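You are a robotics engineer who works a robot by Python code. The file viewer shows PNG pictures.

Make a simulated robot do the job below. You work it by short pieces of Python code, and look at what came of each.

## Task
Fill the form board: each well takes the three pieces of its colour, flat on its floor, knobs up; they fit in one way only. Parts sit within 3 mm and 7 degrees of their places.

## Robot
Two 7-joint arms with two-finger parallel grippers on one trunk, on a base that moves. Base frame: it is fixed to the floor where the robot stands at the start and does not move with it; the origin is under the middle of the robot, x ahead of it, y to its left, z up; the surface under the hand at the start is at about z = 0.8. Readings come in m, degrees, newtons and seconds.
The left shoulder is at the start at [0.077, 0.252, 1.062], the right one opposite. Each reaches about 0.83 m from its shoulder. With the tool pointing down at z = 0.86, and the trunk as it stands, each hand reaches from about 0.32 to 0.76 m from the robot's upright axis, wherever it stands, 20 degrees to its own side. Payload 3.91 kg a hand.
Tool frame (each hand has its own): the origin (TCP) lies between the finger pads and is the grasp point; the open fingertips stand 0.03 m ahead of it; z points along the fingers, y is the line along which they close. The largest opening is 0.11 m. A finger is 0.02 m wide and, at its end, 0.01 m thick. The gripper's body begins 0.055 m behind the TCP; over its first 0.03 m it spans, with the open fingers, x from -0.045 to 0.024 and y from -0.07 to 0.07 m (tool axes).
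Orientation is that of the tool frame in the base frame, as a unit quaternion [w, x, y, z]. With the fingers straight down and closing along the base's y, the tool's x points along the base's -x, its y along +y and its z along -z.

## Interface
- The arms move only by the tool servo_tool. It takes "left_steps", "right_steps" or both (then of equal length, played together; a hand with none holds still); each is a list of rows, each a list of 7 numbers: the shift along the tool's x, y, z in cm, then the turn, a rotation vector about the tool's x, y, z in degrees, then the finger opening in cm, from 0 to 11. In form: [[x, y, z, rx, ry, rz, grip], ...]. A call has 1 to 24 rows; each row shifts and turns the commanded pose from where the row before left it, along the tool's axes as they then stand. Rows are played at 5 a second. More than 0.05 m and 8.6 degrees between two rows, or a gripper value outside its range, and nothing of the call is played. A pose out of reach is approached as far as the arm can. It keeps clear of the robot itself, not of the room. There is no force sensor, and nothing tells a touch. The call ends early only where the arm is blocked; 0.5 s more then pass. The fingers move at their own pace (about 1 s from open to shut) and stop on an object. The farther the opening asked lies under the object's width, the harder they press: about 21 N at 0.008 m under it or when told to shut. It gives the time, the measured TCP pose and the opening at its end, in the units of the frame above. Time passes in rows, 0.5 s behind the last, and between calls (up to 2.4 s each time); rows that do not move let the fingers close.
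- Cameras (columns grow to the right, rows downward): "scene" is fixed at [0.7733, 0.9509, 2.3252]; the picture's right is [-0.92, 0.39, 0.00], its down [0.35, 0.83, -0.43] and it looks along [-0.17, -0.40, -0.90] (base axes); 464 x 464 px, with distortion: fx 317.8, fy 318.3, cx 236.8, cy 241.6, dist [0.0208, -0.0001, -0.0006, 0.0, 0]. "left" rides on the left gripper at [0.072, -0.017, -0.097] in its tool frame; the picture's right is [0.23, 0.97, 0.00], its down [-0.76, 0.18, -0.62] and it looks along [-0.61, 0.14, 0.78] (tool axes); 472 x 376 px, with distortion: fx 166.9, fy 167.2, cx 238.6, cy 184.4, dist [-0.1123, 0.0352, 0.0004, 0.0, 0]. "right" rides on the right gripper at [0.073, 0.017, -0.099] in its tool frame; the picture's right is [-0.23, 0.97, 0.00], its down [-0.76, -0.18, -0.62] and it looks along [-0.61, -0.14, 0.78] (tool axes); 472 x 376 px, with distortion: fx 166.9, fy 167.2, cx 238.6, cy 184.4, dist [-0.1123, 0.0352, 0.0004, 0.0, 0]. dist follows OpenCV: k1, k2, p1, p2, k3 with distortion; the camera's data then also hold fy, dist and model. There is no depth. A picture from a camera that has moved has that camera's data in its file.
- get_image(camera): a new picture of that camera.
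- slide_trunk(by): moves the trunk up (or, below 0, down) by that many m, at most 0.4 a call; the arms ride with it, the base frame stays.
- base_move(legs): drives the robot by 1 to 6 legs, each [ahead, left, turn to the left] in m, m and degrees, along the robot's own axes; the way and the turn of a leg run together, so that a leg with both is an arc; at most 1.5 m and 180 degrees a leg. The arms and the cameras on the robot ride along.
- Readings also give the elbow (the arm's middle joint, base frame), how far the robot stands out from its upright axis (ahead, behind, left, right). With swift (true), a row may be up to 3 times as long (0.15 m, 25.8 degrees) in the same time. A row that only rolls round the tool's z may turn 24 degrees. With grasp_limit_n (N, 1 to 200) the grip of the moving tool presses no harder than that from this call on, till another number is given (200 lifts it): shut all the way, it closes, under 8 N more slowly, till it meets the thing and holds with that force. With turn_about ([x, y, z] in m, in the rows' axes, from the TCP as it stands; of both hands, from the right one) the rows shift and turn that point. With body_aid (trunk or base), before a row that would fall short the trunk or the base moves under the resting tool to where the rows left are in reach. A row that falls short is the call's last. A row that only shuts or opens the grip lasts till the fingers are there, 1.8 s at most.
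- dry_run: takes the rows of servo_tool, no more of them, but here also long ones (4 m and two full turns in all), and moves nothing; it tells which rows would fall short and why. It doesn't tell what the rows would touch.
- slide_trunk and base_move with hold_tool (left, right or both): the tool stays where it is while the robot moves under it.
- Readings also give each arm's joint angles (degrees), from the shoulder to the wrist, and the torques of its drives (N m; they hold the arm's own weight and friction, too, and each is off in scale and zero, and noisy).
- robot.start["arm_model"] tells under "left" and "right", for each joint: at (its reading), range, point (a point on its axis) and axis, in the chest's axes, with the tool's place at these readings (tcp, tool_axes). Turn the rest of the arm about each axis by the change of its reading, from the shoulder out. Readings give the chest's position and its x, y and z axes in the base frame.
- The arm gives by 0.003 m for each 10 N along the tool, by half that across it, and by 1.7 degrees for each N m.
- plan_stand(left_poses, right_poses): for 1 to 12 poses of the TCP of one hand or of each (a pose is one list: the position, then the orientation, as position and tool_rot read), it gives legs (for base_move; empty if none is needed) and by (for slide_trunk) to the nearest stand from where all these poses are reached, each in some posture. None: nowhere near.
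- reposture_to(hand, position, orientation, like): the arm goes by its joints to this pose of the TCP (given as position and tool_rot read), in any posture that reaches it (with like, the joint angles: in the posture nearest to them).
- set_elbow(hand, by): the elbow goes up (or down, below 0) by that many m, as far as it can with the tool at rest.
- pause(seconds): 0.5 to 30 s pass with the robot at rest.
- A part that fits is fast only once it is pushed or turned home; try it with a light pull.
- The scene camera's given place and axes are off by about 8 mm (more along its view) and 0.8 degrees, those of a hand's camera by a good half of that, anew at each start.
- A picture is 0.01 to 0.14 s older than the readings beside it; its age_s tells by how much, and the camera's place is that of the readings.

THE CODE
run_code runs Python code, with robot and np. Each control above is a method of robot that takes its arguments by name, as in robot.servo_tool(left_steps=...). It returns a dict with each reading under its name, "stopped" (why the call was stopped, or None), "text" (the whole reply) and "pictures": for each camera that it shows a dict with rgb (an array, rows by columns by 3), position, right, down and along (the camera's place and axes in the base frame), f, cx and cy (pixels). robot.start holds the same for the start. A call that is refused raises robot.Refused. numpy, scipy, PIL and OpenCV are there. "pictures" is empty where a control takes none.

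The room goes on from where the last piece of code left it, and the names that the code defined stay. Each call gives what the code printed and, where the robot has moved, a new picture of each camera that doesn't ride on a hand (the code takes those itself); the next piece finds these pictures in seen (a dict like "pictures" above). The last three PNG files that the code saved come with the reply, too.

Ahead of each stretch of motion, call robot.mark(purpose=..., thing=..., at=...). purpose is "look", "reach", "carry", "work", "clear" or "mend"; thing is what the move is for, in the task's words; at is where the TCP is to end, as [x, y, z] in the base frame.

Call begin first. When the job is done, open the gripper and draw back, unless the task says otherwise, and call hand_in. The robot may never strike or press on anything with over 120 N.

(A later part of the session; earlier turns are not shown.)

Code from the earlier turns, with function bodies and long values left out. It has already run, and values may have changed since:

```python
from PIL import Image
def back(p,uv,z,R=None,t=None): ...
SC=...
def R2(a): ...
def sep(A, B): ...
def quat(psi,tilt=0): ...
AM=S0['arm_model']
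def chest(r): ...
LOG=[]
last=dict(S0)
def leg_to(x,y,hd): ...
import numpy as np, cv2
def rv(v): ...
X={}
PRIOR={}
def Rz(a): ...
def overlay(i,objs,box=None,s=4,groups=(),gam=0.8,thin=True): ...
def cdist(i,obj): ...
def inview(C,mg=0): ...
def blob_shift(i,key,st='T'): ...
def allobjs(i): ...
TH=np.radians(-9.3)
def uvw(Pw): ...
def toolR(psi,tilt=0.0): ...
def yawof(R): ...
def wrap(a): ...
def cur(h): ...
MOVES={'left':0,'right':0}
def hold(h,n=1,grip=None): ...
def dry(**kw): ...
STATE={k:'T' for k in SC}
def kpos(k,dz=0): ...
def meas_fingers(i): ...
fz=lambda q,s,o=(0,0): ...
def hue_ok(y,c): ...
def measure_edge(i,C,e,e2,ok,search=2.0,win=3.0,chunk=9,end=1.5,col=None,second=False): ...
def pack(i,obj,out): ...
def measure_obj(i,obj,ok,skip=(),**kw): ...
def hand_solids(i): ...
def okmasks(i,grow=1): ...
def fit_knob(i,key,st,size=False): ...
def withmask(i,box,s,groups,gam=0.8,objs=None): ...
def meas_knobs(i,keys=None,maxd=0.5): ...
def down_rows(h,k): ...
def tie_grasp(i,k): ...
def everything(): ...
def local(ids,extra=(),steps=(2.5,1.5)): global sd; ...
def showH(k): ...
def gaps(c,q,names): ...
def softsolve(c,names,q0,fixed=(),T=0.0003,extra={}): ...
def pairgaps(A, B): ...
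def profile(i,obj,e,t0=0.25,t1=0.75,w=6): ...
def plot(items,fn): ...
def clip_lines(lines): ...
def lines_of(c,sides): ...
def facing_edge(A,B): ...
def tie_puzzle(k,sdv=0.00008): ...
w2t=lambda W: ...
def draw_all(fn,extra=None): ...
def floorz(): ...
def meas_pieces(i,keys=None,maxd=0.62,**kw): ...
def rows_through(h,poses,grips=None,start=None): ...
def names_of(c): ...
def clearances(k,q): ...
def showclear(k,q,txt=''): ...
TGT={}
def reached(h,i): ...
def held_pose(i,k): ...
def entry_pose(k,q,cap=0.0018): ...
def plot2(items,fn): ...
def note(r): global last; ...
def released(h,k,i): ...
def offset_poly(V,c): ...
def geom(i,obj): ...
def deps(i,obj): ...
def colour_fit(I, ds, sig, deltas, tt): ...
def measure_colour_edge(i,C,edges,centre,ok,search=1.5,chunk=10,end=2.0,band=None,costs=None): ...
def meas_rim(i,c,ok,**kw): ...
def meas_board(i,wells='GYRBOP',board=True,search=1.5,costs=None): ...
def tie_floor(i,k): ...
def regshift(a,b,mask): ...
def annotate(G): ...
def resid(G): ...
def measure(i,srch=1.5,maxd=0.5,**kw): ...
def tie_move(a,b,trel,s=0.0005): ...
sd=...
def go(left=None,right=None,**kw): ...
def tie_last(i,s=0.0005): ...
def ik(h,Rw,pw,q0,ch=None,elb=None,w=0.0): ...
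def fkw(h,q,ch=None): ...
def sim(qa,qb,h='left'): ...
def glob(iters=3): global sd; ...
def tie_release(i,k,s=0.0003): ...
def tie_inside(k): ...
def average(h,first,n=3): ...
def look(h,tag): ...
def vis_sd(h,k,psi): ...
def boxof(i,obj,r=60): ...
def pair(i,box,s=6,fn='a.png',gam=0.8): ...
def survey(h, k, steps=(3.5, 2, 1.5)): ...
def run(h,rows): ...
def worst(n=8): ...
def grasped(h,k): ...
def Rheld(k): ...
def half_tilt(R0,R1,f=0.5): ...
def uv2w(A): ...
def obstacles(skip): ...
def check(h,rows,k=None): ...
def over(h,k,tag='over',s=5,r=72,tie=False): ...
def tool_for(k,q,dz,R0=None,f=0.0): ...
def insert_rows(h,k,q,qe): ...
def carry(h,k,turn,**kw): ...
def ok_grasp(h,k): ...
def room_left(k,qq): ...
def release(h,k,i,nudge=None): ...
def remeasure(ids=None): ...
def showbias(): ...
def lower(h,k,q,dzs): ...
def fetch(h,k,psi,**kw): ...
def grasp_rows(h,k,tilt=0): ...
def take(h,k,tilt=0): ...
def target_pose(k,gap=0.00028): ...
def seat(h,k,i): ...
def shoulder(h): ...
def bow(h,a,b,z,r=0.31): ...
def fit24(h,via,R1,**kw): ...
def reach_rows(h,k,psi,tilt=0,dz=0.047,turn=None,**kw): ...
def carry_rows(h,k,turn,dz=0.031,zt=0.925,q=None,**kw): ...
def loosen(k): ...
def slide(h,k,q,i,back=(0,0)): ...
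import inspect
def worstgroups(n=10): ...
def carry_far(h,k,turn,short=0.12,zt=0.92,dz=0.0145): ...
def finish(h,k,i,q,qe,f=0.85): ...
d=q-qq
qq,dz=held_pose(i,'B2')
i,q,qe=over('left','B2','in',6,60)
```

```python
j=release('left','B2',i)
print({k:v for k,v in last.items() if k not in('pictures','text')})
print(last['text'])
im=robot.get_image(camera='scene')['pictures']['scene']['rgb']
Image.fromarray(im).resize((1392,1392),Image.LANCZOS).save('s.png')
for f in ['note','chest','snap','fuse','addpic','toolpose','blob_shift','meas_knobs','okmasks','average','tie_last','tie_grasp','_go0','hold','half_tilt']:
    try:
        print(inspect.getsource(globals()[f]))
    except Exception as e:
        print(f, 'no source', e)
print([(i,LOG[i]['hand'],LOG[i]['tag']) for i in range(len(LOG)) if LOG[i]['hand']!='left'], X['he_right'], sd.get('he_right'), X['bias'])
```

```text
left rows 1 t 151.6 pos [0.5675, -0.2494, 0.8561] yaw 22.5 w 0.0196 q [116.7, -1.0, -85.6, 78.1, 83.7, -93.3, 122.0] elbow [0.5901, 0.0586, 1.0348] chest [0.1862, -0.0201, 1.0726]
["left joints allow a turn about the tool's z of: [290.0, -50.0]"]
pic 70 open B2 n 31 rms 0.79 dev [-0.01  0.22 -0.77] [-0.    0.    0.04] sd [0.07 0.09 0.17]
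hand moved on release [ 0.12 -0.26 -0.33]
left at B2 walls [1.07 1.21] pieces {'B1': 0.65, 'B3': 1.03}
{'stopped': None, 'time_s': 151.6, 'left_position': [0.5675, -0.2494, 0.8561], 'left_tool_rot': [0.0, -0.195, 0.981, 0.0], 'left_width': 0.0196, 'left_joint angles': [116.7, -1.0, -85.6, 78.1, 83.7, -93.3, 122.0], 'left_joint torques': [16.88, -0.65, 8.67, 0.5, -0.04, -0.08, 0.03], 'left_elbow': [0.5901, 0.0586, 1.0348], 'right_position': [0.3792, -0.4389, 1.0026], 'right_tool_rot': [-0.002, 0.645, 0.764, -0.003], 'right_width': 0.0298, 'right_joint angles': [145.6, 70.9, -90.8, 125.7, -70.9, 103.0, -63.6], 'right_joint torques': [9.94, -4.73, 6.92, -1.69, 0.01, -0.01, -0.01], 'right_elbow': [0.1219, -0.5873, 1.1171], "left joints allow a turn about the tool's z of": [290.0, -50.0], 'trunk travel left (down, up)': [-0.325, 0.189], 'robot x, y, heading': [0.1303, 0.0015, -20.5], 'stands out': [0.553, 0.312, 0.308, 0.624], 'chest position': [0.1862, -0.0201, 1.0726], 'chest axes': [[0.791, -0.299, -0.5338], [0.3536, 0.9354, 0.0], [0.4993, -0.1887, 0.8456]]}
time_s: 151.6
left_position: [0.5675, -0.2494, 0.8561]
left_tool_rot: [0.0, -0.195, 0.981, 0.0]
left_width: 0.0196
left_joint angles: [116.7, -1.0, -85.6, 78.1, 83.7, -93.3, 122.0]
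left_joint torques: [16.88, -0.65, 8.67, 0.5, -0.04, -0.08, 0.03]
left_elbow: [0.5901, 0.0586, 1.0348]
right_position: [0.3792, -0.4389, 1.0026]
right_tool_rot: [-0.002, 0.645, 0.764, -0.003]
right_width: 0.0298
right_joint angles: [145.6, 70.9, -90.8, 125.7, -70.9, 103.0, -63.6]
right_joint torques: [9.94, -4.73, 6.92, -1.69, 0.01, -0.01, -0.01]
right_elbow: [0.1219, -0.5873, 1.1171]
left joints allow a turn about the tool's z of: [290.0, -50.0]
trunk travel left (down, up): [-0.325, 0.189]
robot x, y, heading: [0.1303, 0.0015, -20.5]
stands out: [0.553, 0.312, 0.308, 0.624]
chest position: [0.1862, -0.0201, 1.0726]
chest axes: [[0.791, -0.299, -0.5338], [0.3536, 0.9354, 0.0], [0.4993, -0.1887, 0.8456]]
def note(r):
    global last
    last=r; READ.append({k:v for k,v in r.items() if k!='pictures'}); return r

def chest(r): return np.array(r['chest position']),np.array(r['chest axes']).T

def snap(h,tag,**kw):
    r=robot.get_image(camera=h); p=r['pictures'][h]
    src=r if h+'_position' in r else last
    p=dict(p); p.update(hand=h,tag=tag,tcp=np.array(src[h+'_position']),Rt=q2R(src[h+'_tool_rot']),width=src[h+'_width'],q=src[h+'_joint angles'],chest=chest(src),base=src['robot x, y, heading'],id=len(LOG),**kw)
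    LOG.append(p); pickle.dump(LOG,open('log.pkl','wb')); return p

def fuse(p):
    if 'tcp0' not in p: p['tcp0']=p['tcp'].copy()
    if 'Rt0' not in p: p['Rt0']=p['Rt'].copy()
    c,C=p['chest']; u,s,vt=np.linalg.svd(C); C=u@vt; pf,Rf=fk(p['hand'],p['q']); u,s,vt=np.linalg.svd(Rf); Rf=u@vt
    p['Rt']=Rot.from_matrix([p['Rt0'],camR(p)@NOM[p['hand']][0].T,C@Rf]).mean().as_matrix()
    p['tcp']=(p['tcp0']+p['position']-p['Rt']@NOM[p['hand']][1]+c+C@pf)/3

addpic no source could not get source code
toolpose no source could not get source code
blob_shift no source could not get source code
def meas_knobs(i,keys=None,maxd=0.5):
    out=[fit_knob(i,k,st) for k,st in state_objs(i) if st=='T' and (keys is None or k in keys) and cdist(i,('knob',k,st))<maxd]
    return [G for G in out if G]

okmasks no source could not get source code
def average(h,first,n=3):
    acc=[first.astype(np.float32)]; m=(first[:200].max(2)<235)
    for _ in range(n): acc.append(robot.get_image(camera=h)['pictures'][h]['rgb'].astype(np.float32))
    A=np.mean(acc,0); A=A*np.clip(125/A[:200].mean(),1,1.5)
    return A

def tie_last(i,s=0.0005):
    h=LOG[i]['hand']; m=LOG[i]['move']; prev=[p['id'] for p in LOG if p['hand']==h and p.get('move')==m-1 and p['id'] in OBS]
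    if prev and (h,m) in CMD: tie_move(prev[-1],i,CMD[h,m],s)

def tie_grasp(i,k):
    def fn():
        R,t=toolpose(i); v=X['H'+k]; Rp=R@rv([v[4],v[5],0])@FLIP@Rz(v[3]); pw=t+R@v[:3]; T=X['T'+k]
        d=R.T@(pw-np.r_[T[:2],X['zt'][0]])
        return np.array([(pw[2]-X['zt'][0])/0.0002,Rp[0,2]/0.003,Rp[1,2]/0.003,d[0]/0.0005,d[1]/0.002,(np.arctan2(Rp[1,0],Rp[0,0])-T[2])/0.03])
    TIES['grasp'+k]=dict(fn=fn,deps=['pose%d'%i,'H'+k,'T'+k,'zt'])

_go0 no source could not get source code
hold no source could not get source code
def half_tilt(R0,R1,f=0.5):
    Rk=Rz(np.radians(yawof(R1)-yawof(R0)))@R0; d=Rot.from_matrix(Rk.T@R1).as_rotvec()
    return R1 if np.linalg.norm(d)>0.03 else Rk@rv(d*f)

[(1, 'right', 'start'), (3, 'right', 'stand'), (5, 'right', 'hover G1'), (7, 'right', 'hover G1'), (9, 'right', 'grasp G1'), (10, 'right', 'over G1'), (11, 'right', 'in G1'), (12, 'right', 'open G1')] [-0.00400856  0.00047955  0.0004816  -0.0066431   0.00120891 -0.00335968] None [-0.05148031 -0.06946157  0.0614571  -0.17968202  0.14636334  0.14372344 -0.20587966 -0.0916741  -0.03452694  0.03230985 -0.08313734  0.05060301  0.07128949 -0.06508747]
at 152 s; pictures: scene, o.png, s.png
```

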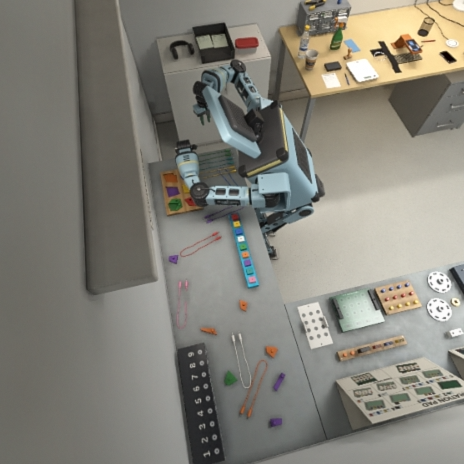

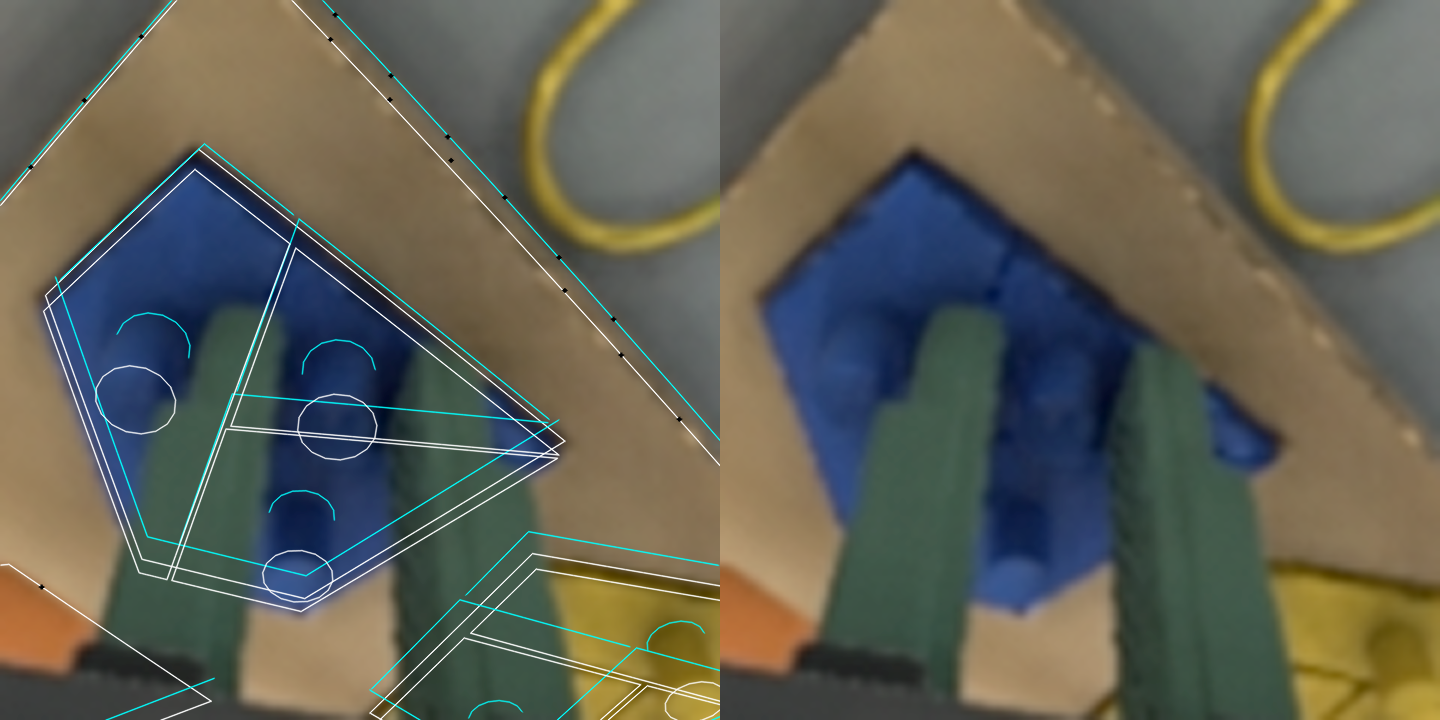

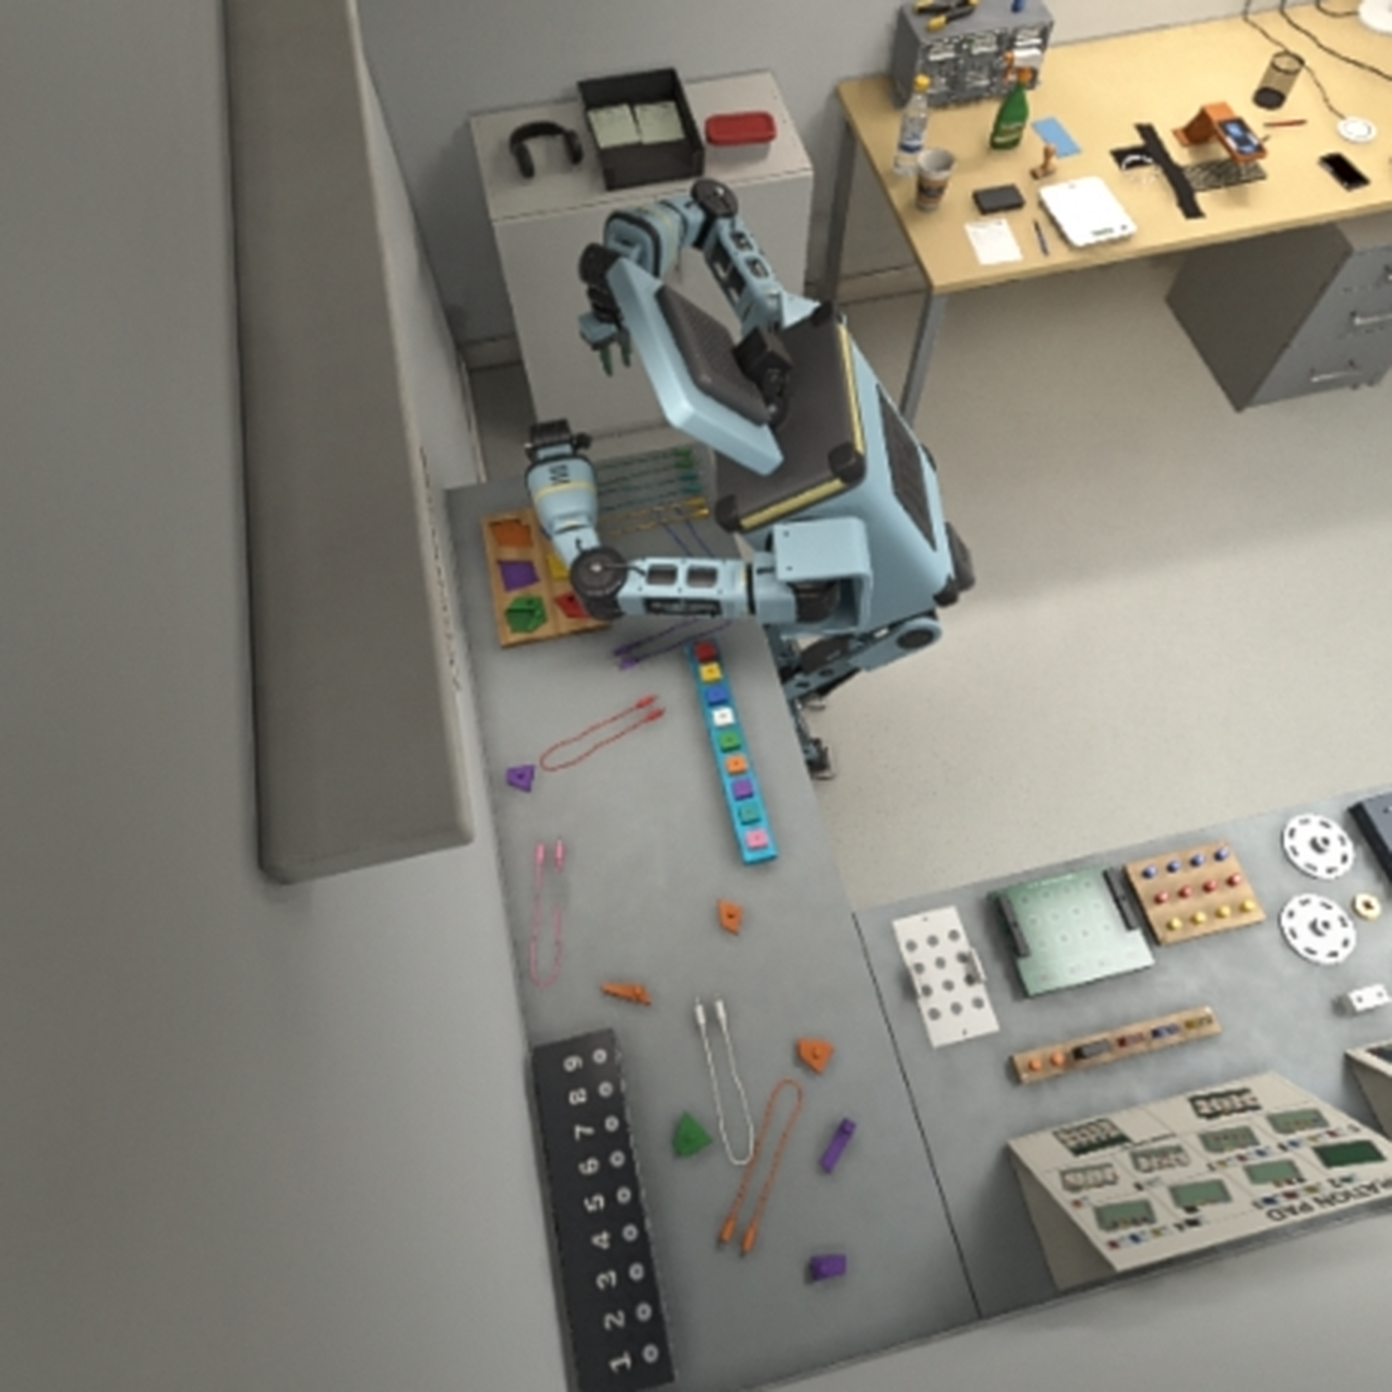

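```python
import types
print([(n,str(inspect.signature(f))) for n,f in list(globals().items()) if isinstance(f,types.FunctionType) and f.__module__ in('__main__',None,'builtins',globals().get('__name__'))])
print(type(SC), list(SC.items())[:2] if isinstance(SC,dict) else SC)
```

```text
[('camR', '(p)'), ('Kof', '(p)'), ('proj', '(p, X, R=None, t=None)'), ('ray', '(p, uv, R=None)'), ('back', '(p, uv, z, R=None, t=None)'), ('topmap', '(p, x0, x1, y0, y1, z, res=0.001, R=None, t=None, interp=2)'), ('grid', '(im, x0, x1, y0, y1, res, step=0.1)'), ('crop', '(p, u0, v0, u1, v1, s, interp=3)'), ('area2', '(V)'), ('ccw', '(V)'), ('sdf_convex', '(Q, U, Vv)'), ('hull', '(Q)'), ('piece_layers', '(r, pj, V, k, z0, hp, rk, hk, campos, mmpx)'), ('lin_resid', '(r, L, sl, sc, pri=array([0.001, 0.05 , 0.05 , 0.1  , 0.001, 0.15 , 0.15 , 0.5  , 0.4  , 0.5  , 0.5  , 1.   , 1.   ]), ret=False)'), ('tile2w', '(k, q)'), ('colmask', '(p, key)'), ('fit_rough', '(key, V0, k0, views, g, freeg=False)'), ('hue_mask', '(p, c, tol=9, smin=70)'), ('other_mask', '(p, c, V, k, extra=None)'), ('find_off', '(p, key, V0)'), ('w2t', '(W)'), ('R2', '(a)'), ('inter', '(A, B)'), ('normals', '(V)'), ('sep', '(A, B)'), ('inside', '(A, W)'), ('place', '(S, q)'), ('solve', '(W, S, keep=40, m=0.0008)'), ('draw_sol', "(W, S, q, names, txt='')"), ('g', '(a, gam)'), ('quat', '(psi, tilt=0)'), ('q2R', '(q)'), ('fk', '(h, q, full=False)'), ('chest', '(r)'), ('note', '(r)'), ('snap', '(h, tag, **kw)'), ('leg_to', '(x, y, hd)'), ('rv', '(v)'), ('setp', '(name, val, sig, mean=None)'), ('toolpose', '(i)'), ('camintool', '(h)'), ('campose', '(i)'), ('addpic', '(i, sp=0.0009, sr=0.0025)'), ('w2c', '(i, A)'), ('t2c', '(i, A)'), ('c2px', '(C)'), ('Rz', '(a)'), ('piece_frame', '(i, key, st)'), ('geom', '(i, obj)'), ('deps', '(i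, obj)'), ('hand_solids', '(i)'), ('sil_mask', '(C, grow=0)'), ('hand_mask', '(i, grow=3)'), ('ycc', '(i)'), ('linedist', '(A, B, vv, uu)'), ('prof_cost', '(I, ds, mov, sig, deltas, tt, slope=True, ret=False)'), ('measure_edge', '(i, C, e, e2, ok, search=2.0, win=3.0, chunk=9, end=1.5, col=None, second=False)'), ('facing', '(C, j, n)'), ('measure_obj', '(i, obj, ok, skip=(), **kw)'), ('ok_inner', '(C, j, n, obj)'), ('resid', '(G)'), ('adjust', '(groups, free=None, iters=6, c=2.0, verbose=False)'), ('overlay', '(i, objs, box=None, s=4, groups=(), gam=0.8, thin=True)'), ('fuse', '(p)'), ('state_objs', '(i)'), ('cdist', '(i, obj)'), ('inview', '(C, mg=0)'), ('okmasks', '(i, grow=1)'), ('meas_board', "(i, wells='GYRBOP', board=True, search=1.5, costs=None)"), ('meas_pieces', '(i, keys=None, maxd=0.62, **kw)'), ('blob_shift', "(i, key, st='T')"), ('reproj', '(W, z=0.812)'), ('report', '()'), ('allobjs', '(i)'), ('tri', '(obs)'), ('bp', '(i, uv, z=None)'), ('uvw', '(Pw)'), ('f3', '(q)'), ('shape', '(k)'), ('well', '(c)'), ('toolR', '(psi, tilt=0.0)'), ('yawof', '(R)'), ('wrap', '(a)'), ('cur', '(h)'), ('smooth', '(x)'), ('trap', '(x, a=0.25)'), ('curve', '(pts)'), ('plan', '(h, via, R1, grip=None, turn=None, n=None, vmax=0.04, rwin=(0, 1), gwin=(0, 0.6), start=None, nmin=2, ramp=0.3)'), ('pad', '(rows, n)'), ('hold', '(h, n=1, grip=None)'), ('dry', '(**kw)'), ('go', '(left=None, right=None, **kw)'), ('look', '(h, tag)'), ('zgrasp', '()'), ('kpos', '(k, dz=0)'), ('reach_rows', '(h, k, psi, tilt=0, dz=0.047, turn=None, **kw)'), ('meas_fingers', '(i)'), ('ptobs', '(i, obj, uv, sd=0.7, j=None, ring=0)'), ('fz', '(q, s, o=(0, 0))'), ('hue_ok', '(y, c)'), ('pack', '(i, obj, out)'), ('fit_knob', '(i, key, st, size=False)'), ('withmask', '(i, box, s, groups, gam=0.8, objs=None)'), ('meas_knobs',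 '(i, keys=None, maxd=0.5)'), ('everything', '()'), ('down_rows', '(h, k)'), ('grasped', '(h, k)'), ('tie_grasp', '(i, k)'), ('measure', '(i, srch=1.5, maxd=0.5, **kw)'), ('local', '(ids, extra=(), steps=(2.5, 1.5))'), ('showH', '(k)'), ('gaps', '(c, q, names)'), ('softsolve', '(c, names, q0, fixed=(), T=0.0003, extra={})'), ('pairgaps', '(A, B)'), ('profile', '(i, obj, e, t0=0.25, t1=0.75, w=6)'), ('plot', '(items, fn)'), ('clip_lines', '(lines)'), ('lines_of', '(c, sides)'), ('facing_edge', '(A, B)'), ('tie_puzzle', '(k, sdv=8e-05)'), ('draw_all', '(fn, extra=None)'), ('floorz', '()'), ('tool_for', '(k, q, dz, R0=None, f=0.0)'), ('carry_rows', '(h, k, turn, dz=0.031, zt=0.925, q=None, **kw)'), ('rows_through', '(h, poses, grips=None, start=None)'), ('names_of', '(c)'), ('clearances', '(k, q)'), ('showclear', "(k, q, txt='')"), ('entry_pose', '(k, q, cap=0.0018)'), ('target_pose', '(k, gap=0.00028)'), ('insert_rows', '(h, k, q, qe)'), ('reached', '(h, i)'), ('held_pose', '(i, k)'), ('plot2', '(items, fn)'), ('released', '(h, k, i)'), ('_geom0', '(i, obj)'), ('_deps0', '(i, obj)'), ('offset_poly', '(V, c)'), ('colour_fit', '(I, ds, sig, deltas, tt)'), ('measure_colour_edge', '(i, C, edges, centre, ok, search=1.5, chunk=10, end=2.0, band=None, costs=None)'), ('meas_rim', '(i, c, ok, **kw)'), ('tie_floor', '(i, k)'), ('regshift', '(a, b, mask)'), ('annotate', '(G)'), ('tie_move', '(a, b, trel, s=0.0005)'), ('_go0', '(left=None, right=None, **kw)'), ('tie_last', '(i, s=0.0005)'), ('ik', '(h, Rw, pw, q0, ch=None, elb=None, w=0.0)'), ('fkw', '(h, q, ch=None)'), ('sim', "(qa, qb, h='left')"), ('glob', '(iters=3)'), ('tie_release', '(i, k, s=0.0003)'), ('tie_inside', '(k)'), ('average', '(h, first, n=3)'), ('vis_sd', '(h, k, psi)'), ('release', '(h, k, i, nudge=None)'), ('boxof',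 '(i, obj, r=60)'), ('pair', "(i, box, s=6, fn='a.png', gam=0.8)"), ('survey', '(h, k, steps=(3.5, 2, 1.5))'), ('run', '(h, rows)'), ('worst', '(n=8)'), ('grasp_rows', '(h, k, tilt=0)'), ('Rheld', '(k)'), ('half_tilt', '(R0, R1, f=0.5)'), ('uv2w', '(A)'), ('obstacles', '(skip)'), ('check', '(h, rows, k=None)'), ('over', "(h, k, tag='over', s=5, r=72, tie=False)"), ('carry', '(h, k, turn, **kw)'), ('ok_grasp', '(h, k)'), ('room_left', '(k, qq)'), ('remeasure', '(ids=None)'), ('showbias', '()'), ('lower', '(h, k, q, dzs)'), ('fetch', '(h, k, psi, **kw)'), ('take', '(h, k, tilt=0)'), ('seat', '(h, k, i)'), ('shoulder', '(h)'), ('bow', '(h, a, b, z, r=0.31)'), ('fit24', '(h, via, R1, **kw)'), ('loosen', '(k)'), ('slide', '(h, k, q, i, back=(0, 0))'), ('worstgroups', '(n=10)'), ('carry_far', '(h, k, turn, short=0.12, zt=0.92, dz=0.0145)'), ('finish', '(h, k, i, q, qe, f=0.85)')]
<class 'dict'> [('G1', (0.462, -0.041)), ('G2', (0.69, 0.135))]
at 152 s; pictures: none, as the robot has not moved
```

```python
sp=robot.get_image(camera='scene')['pictures']['scene']
def S_(px,z): 
    P_=back(sp,(np.array(px,float)+0.5)/3-0.5,z); return np.array(P_).ravel()
bx,by,bh=last['robot x, y, heading']
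for nm,px,z in [('foot rear',(825,775),0.03),('foot',(805,740),0.05),('foot r',(820,705),0.03),('hip',(915,632),0.65),('knee',(785,690),0.45),('console front',(1008,1140),0.81),('console rear',(1055,1285),0.80),('console top .95',(1115,1270),0.95),('console top 1.0',(1115,1270),1.0),('console top 1.1',(1115,1270),1.1),('table2 corner',(853,913),0.8),('table2 edge',(1340,800),0.8),('O3',(815,1054),0.815),('P3',(826,1266),0.815)]:
    P_=S_(px,z); print(nm,uvw(P_).round(3),'robot frame',(R2(-np.radians(bh))@(P_[:2]-[bx,by])).round(3))
Image.fromarray(sp['rgb'][180:290,240:340]).resize((900,990),Image.BICUBIC).save('a.png')
Image.fromarray(np.vstack([np.hstack([LOG[a]['rgb'],LOG[b]['rgb']]) for a,b in((39,40),(51,52))])).resize((1416,1128),Image.BICUBIC).save('b.png')
```

```text
foot rear [0.092 0.203 0.03 ] robot frame [-0.07  0.17]
foot [0.119 0.103 0.05 ] robot frame [-0.025  0.077]
foot r [0.046 0.004 0.03 ] robot frame [-0.077 -0.034]
hip [-0.038  0.177  0.65 ] robot frame [-0.193  0.119]
knee [0.214 0.144 0.45 ] robot frame [0.061 0.135]
console front [0.177 1.108 0.81 ] robot frame [-0.163  1.074]
console rear [0.179 1.293 0.8  ] robot frame [-0.197  1.257]
console top .95 [0.143 1.273 0.95 ] robot frame [-0.229  1.23 ]
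console top 1.0 [0.16  1.266 1.   ] robot frame [-0.211  1.225]
console top 1.1 [0.194 1.25  1.1  ] robot frame [-0.174  1.217]
table2 corner [0.292 0.734 0.8  ] robot frame [0.022 0.73 ]
table2 edge [-0.567  0.744  0.8  ] robot frame [-0.823  0.573]
O3 [0.416 0.928 0.815] robot frame [0.106 0.944]
P3 [0.48  1.197 0.815] robot frame [0.117 1.22 ]
at 152 s; pictures: a.png, b.png
```

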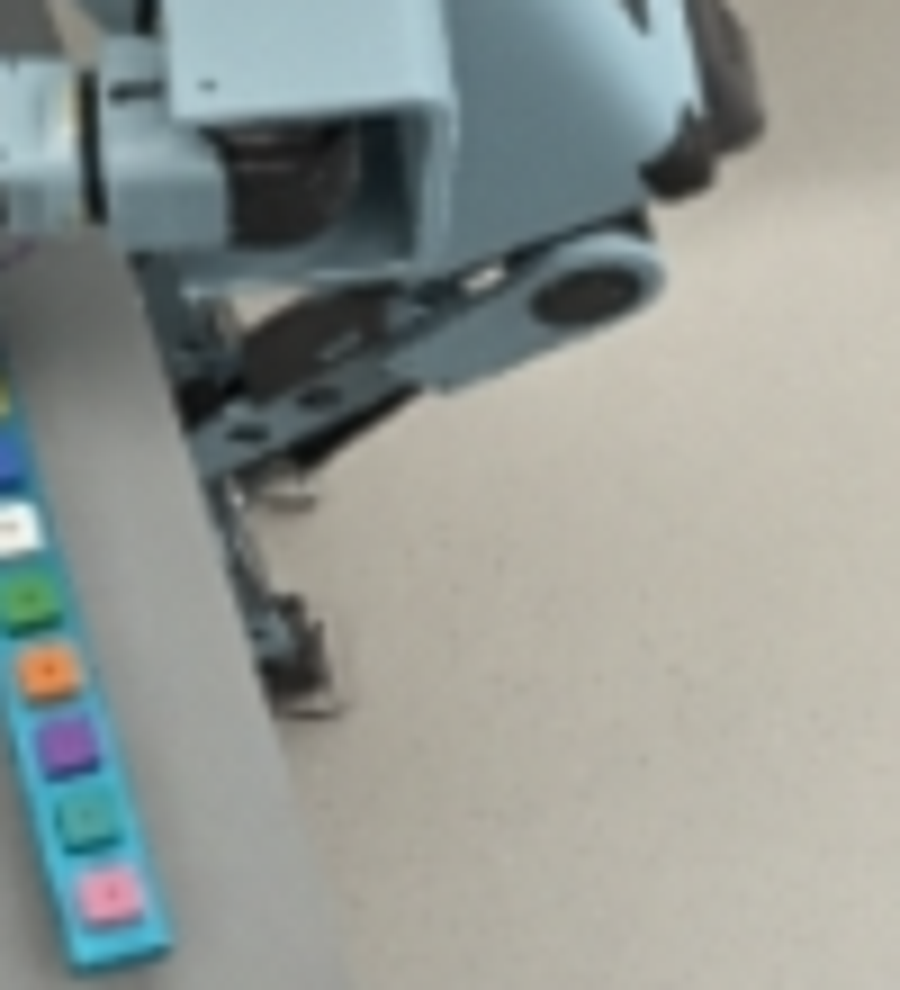

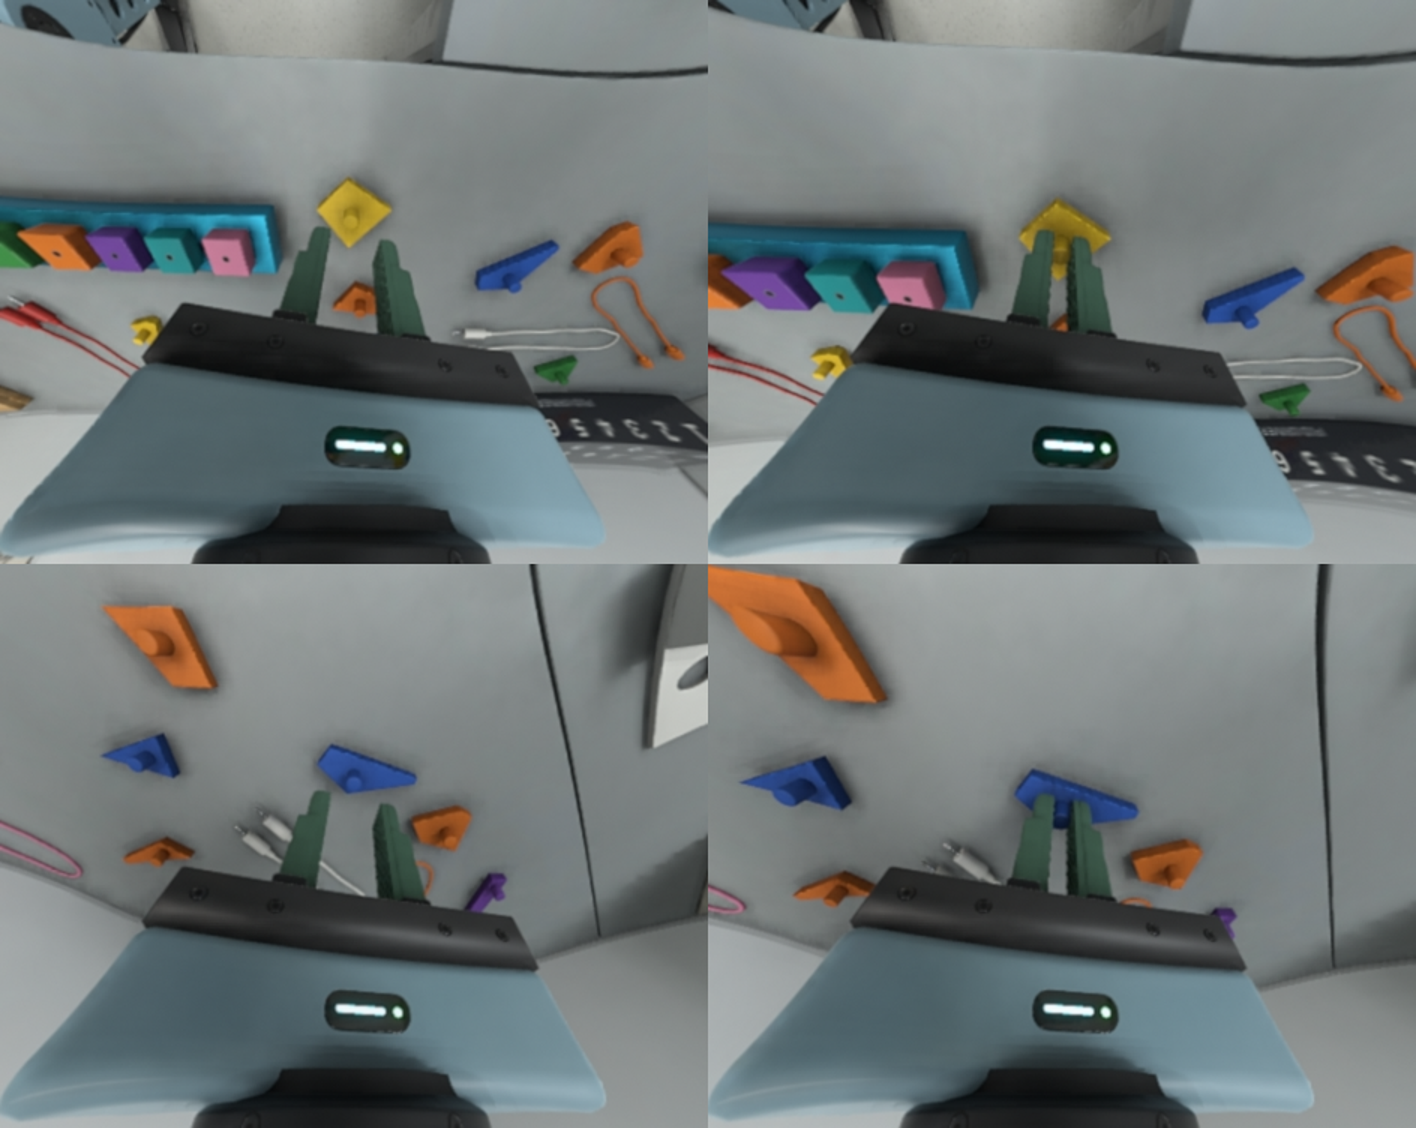

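```python
print(TH, AM['left']['range'],AM['right']['range'])
THD=np.degrees(TH) if abs(TH)<1 else TH
def stand_w(u,v,hr):
    xy=np.array(uv2w([(u,v)])).ravel(); return xy[0],xy[1],hr+THD
def moveT(S,S0=None):
    bx,by,bh=last['robot x, y, heading'] if S0 is None else S0; R=Rz(np.radians(S[2]-bh)); return R,np.r_[S[:2],0]-R@np.array([bx,by,0])
def chest_at(S):
    R,t=moveT(S); c,C=chest(last); return R@c+t,R@C
QN={'left':[113,80,-82,60,88,-90,0],'right':[113,80,-82,60,-88,90,0]}
def tryik(h,S,p,psi,tilt=0):
    ch=chest_at(S); sh=ch[0]+ch[1]@np.array([0.02,0.252 if h=='left' else -0.252,0]); best=None
    q,e=ik(h,toolR(psi,tilt),np.array(p),QN[h],ch,elb=1.05); pts=fkw(h,q,ch)[2]
    print(h,'psi',psi,'reach %.3f'%np.linalg.norm((p-sh)[:2]),'err %.1f'%e,q.round(0),'elbow uv',uvw(pts[3]).round(2)); return q
print(stand_w(0.128,0.023,-11.2))
S1=stand_w(0.118,0.47,25); B1_=stand_w(0.125,0.12,-5)
for psi in(15,30,45,60): tryik('right',S1,kpos('O2'),psi)
for psi in(-60,-45,-20): tryik('left',S1,kpos('G3'),psi)
for psi in(-163,-148,-133,-118): tryik('right',B1_,np.r_[X['NO2'][:2],0.855],psi)
for psi in(-19,-4,21): tryik('left',B1_,np.r_[X['NG3'][:2],0.855],psi)
for k in['O1','O2','O3','G3','P1','P2','P3']: print(k,uvw(kpos(k)).round(3),uvw(np.r_[X['N'+k][:2],0]).round(3),'turn %.1f'%wrap(np.degrees(X['N'+k][2])))
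for psi in range(-180,180,15): print(psi,vis_sd('right','O2',psi))
print(robot.plan_stand(left_poses=[[*kpos('G3'),*quat(-45)]],right_poses=[[*kpos('O2'),*quat(45)]]))
```

```text
-0.16231562043547265 [[-66.0, 170.0], [-23.0, 147.0], [-147.0, 147.0], [2.0, 144.0], [-164.0, 164.0], [-115.0, 115.0], [-172.0, 172.0]] [[-66.0, 170.0], [-23.0, 147.0], [-147.0, 147.0], [2.0, 144.0], [-164.0, 164.0], [-115.0, 115.0], [-172.0, 172.0]]
(np.float64(0.13003441958544865), np.float64(0.0020123923761263393), np.float64(-20.5))
right psi 15 reach 0.609 err 165.0 [ 119.  -19. -147.    2.  -24.   87.  172.] elbow uv [0.52 0.51 1.02]
right psi 30 reach 0.609 err 101.8 [ 120.  -23. -147.    2.  -28.   89.  172.] elbow uv [0.51 0.53 1.02]
right psi 45 reach 0.609 err 50.5 [ 123.  -23. -147.    8.  -29.   87.  172.] elbow uv [0.51 0.53 1.04]
right psi 60 reach 0.609 err 12.2 [ 139.  -18. -147.   43.  -28.   68.  172.] elbow uv [0.52 0.51 1.13]
left psi -60 reach 0.599 err 0.0 [120.  26. -91.  53.  90. -87. -48.] elbow uv [0.32 0.97 1.05]
left psi -45 reach 0.599 err 0.0 [120.  26. -91.  53.  90. -87. -33.] elbow uv [0.32 0.97 1.05]
left psi -20 reach 0.599 err 0.0 [120.  26. -91.  53.  90. -87.  -8.] elbow uv [0.32 0.97 1.05]
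right psi -163 reach 0.554 err 0.0 [120.  29. -89.  72. -92.  89.  11.] elbow uv [ 0.47 -0.3   1.05]
right psi -148 reach 0.554 err 0.0 [120.  29. -89.  72. -92.  89.  -4.] elbow uv [ 0.47 -0.3   1.05]
right psi -133 reach 0.554 err 0.0 [120.  29. -89.  72. -92.  89. -19.] elbow uv [ 0.47 -0.3   1.05]
right psi -118 reach 0.554 err 0.0 [120.  29. -89.  72. -92.  89. -34.] elbow uv [ 0.47 -0.3   1.05]
left psi -19 reach 0.597 err 0.0 [120.  -1. -89.  54.  88. -89.  50.] elbow uv [0.55 0.3  1.05]
left psi -4 reach 0.597 err 0.0 [120.  -1. -89.  54.  88. -89.  65.] elbow uv [0.55 0.3  1.05]
left psi 21 reach 0.597 err 0.0 [120.  -1. -89.  54.  88. -89.  90.] elbow uv [0.55 0.3  1.05]
O1 [0.486 0.677 0.844] [ 0.694 -0.15   0.   ] turn -175.7
O2 [0.657 0.762 0.844] [ 0.733 -0.14   0.   ] turn 179.5
O3 [0.413 0.915 0.844] [ 0.724 -0.172  0.   ] turn 24.4
G3 [0.625 0.983 0.844] [0.732 0.048 0.   ] turn 43.6
P1 [0.778 0.354 0.844] [ 0.711 -0.07   0.   ] turn -156.5
P2 [0.401 1.026 0.844] [ 0.737 -0.035  0.   ] turn -129.0
P3 [0.484 1.182 0.844] [ 0.696 -0.041  0.   ] turn -158.4
-180 0.3815215184698711
-165 0.35967908409689164
-150 0.29698357378976264
-135 0.27973693564718444
-120 0.25269031345779114
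-105 0.24571693961552168
-90 0.24374715750783568
-75 0.24907019756819263
-60 0.327812614452673
-45 0.760189092791896
-30 0.43744147741338846
-15 0.3659715140035985
0 0.5227585693244614
15 0.7326398560259503
30 0.31479399580563683
45 0.29619583675906586
60 0.3639915354981468
75 0.3504753857248169
90 0.3554153552965451
105 0.3898727097911339
120 0.35598553316336845
135 0.3370677455611469
150 0.39535898238086087
165 0.3906061825950868
{'stopped': None, 'text': 'legs: None\nby: None', 'legs': None, 'by': None, 'pictures': {}}
at 152 s; pictures: scene
```

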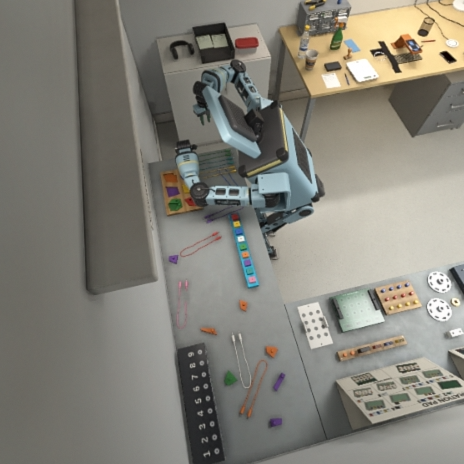

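```python
def tryik(h,S,p,psi,tilt=0):
    ch=chest_at(S); sh=ch[0]+ch[1]@np.array([0.02,0.252 if h=='left' else -0.252,0]); out=[]
    for q7 in(-110,0,110):
        out.append(ik(h,toolR(psi,tilt),np.array(p),QN[h][:6]+[q7],ch,elb=1.05))
    q,e=min(out,key=lambda o:o[1]); pts=fkw(h,q,ch)[2]
    print(h,'psi',psi,'reach %.3f'%np.linalg.norm((p-sh)[:2]),'err %.1f'%e,q.round(0),'elbow uv',uvw(pts[3]).round(2)); return q
for psi in(30,45,60): tryik('right',S1,kpos('O2'),psi)
tryik('right',S1,kpos('O2',0.047),45); tryik('right',S1,kpos('O2',0.09),45)
def standof(r):
    x,y,hd=last['robot x, y, heading']
    if r['legs'] is None: return None
    for a,l,t in r['legs']:
        th=np.radians(t); d=R2(np.radians(hd)+th/2)@np.array([a,l])*np.sinc(th/2/np.pi); x+=d[0]; y+=d[1]; hd+=t
    return uvw(np.array([x,y,0]))[:2].round(3),round(hd-THD,1),r['by']
P_=lambda k,psi:[*map(float,kpos(k)),*map(float,quat(psi))]
print(standof(robot.plan_stand(left_poses=[P_('G3',-45)])))
print(standof(robot.plan_stand(right_poses=[P_('O2',45)])))
print(standof(robot.plan_stand(right_poses=[P_('O3',0)])))
print(standof(robot.plan_stand(left_poses=[P_('P3',-100)])))
print(standof(robot.plan_stand(left_poses=[P_('P3',-100)],right_poses=[P_('O1',0)])))
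print(standof(robot.plan_stand(left_poses=[P_('P2',-100)],right_poses=[P_('O3',0)])))
```

```text
right psi 30 reach 0.609 err 0.0 [ 120.   -6.  -92.   48.  -90.   87. -141.] elbow uv [0.56 0.47 1.05]
right psi 45 reach 0.609 err 0.0 [ 120.   -6.  -92.   48.  -90.   87. -156.] elbow uv [0.56 0.47 1.05]
right psi 60 reach 0.609 err 0.0 [ 120.   -6.  -92.   48.  -90.   87. -171.] elbow uv [0.56 0.47 1.05]
right psi 45 reach 0.609 err 0.0 [ 119.   -6.  -79.   48. -100.   97. -156.] elbow uv [0.56 0.47 1.05]
right psi 45 reach 0.609 err 0.0 [ 119.   -9.  -65.   46. -111.  105. -158.] elbow uv [0.56 0.48 1.05]
(array([0.201, 0.39 ]), np.float64(-11.2), 0.0)
(array([0.054, 0.42 ]), np.float64(78.8), 0.0)
(array([0.054, 0.42 ]), np.float64(78.8), 0.0)
(array([0.289, 0.449]), np.float64(-11.2), 0.1)
(array([0.289, 0.449]), np.float64(18.8), 0.1)
(array([0.054, 0.42 ]), np.float64(48.8), -0.1)
at 152 s; pictures: scene
```

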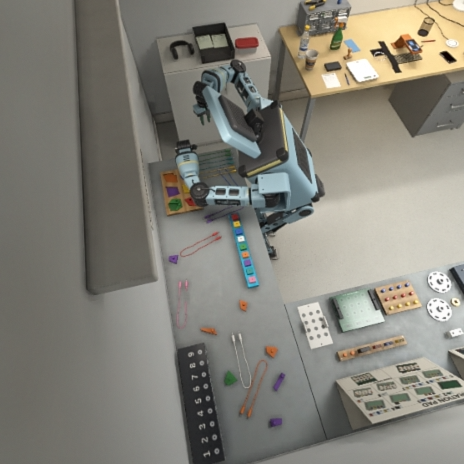

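```python
def body(a,l,z,S=None):
    bx,by,bh=last['robot x, y, heading'] if S is None else S; return np.r_[np.array([bx,by])+R2(np.radians(bh))@np.array([a,l]),z]
def rel(p,S=None):
    bx,by,bh=last['robot x, y, heading'] if S is None else S; return np.r_[R2(-np.radians(bh))@(np.array(p[:2])-[bx,by]),p[2]]
def track(h,rows):
    R,p=cur(h); out=[(R,p)]
    for row in rows: R,p=R@rv(np.radians(row[3:6])),p+R@row[:3]/100; out.append((R,p))
    return out
def hullpts(h,R,p):
    s=-1 if h=='left' else 1
    A=[[x,y,-0.07] for x in(-0.05,0.03) for y in(-0.075,0.075)]+[[0.1,s*0.017+d,-0.1] for d in(-0.03,0.03)]+[[0.06*np.cos(a),0.06*np.sin(a),-0.17] for a in np.arange(0,6.28,0.785)]
    return np.array(A)@R.T+p
def hullgap(a,b):
    from scipy.spatial import ConvexHull
    A,B=a[:,:2],b[:,:2]; return sep(A[ConvexHull(A).vertices],B[ConvexHull(B).vertices])
def apart(L,R_):
    n=max(len(L),len(R_)); a=track('left',L); b=track('right',R_); a+=[a[-1]]*(n+1-len(a)); b+=[b[-1]]*(n+1-len(b))
    g=[hullgap(hullpts('left',*x),hullpts('right',*y)) for x,y in zip(a,b)]; u=max(max(uvw(P_)[0] for P_ in hullpts(h,*x)) for h,t in(('left',a),('right',b)) for x in t)
    print('hands apart',np.round(g,2),'farthest u %.3f'%u); return min(g)
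def even(L,R_,dl=0,dr=0):
    L=np.r_[hold('left',dl),L] if dl else L; R_=np.r_[hold('right',dr),R_] if dr else R_; n=max(len(L),len(R_))
    ext=lambda A:np.r_[A,np.tile(np.r_[np.zeros(6),A[-1,6]],(n-len(A),1))]
    return ext(L),ext(R_)
def move_rows(h,e,psi,grip=None,turn=None,zt=0.925,rwin=None,**kw):
    R0,p0=cur(h); R1=toolR(psi); low=p0[2]<0.89; TGT[h]=(R1,e)
    via=[p0+[0,0,0.015],p0+[0,0,0.05],np.r_[p0[:2]+(e[:2]-p0[:2])*0.25,min(zt,e[2])],e] if low else [e]
    return fit24(h,via,R1,grip=grip,turn=psi-yawof(R0) if turn is None else turn,rwin=rwin or((0.22,1) if low else(0,1)),gwin=(0.35,0.8),**kw)
def sweep(S,ph):
    bx,by,bh=last['robot x, y, heading']; a,l,t=leg_to(*S); out=[]
    for f in np.linspace(0,1,9):
        th=np.radians(t*f); d=R2(np.radians(bh)+th/2)@np.array([a,l])*f*np.sinc(th/2/np.pi); Sx=(bx+d[0],by+d[1],bh+t*f); R,tt=moveT(Sx)
        kn=[uvw(body(0.19,s*0.15,0,Sx)) for s in(1,-1)]
        out.append([*uvw(np.r_[Sx[:2],0])[:2],*kn[0][:2],*kn[1][:2],*[max(uvw(R@P_+tt)[0] for P_ in hullpts(h,*ph[h])) for h in('left','right')]])
    print('base u,v | left knee | right knee | hands u'); print(np.round(out,3))
print(rel(kpos('G3'),S1),rel(kpos('O2'),S1))
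dh=S1[2]-last['robot x, y, heading'][2]
L=move_rows('left',body(0.54,0.27,0.945),0-dh,grip=3.0); R_=move_rows('right',body(0.555,0.025,0.945),35-dh,grip=3.0)
print(len(L),len(R_)); L,R_=even(L,R_,dr=max(0,len(L)-len(R_)+1)); check('left',L); apart(L,R_); print(dry(left=L,right=R_))
sweep(S1,{'left':track('left',L)[-1],'right':track('right',R_)[-1]})
```

```text
[0.67675071 0.25093676 0.84426733] [0.61177544 0.03704992 0.84426733]
14 14
rows 15 least height over things (np.float64(0.037067273751961616), 'B1 knob', 3)
hands apart [0.07 0.07 0.07 0.06 0.07 0.08 0.08 0.09 0.11 0.11 0.12 0.12 0.11 0.09 0.08 0.07] farthest u 0.789
every row is in reach
base u,v | left knee | right knee | hands u
[[ 0.128  0.023  0.344  0.133  0.286 -0.162  0.789  0.738]
 [ 0.143  0.078  0.349  0.204  0.314 -0.093  0.785  0.762]
 [ 0.152  0.134  0.348  0.276  0.337 -0.023  0.773  0.778]
 [ 0.158  0.19   0.341  0.348  0.354  0.048  0.752  0.786]
 [ 0.159  0.247  0.329  0.419  0.365  0.121  0.723  0.785]
 [ 0.155  0.304  0.312  0.489  0.371  0.194  0.691  0.776]
 [ 0.147  0.36   0.289  0.557  0.371  0.268  0.652  0.758]
 [ 0.135  0.416  0.26   0.623  0.365  0.342  0.606  0.732]
 [ 0.118  0.47   0.227  0.686  0.354  0.414  0.555  0.699]]
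at 152 s; pictures: scene
```

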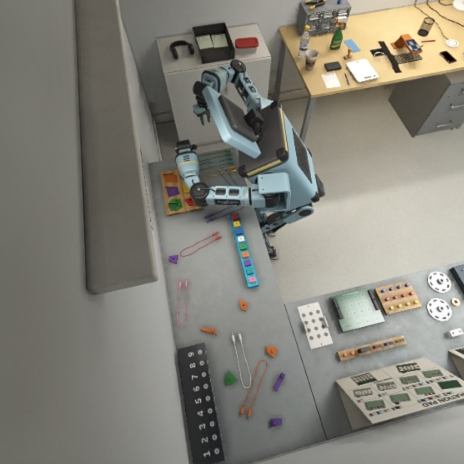

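```python
def drive(S):
    r=note(robot.base_move(legs=[leg_to(*S)])); MOVES['left']+=1; MOVES['right']+=1
    b=r['robot x, y, heading']; print('base',b,'uv',uvw(np.r_[b[:2],0])[:2].round(3),'rel heading %.1f'%(b[2]-THD),'stopped',r['stopped'],'t',r['time_s'],'asked',np.round(S,3))
    for h in('left','right'): print(h,r[h+'_position'],r[h+'_width'],r[h+'_joint angles'])
    return r
L=move_rows('left',body(0.53,0.275,0.945),0-dh,grip=3.0); R_=move_rows('right',body(0.545,0.02,0.945),35-dh,grip=3.0)
L,R_=even(L,R_,dr=max(0,len(L)-len(R_)+1)); assert check('left',L)>0.01 and apart(L,R_)>0.05; t=dry(left=L,right=R_); assert 'every row' in t,t
robot.mark(purpose='reach',thing='green piece and orange piece',at=kpos('G3').round(3).tolist())
go(left=L,right=R_)
r=drive(S1)
```

```text
rows 15 least height over things (np.float64(0.037267799987620975), 'B1 knob', 3)
hands apart [0.07 0.07 0.07 0.07 0.09 0.1  0.11 0.12 0.13 0.13 0.14 0.14 0.12 0.1  0.09 0.08] farthest u 0.780
left rows 15 t 155.2 pos [0.7242, 0.0729, 0.9469] yaw -36.1 w 0.0298 q [123.3, 49.8, -77.6, 99.5, 92.7, -102.6, 34.6] elbow [0.5962, 0.345, 1.0685] chest [0.1873, -0.0197, 1.0691]
right rows 15 t 155.2 pos [0.6472, -0.168, 0.945] yaw -0.7 w 0.0298 q [133.5, 5.0, -92.6, 74.3, -79.0, 91.5, -130.9] elbow [0.4187, -0.3778, 1.1214] chest [0.1873, -0.0197, 1.0691]
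["left joints allow a turn about the tool's z of: [200.0, -130.0]", "right joints allow a turn about the tool's z of: [310.0, -40.0]"]
base [0.1929, 0.4471, 15.7] uv [0.118 0.472] rel heading 25.0 stopped None t 160.0 asked [ 0.192  0.445 15.7  ]
left [0.6279, 0.8535, 0.9457] 0.0298 [123.2, 49.8, -77.6, 99.5, 92.7, -102.5, 34.6]
right [0.709, 0.6139, 0.9455] 0.0298 [133.5, 5.1, -92.6, 74.3, -79.0, 91.5, -130.8]
at 160 s; pictures: scene
```

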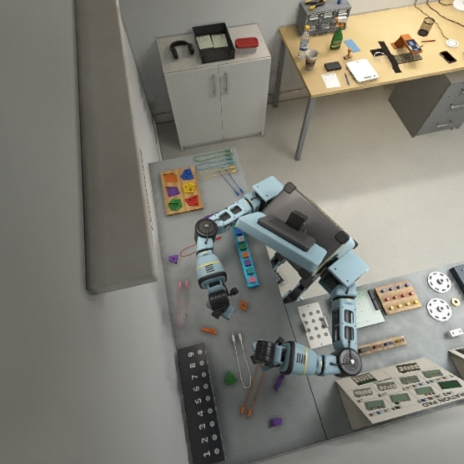

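```python
def glance(h,tag,maxd=0.42,fn='a.png'):
    i=look(h,tag)
    near=[n for n in SC if STATE[n]=='T' and inview(geom(i,('piece',n,'T'))) and cdist(i,('piece',n,'T'))<maxd]
    for n in near:
        d=blob_shift(i,n); print(n,'blob',None if d is None else (d*1000).round(1))
    o=overlay(i,allobjs(i),(0,0,472,300),3); (Image.fromarray(o) if isinstance(o,np.ndarray) else o).save(fn); return i,near
il,nl=glance('left','stand1 L',fn='a.png'); ir,nr=glance('right','stand1 R',fn='b.png')
print(PRIOR['TG3'],PRIOR['TP2'],PRIOR['TP3'],PRIOR['TO3'],PRIOR['TO2'],PRIOR['SG3'][1],PRIOR['SP2'][1])
```

```text
G3 blob None
O1 blob None
O2 blob None
O3 blob [0.6 0.4]
P2 blob [-0.6 -1.2]
P3 blob [ 1.3 -0. ]
G3 blob None
O1 blob None
O2 blob None
O3 blob None
(array([0.777 , 0.8675, 0.    ]), array([0.01   , 0.01   , 0.00001])) (array([0.56043632, 0.94877194, 0.        ]), array([0.01   , 0.01   , 0.00001])) (array([0.66856768, 1.08868805, 0.        ]), array([0.01   , 0.01   , 0.00001])) (array([0.55561304, 0.83547686, 0.        ]), array([0.01   , 0.01   , 0.00001])) (array([0.77484943, 0.64709156, 0.        ]), array([0.01   , 0.01   , 0.00001])) [0.003 0.003 0.003 0.003 0.003 0.003 0.003 0.003 0.003 0.003] [0.002 0.002 0.002 0.002 0.002 0.002 0.002 0.002]
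at 160 s; pictures: a.png, b.png
```

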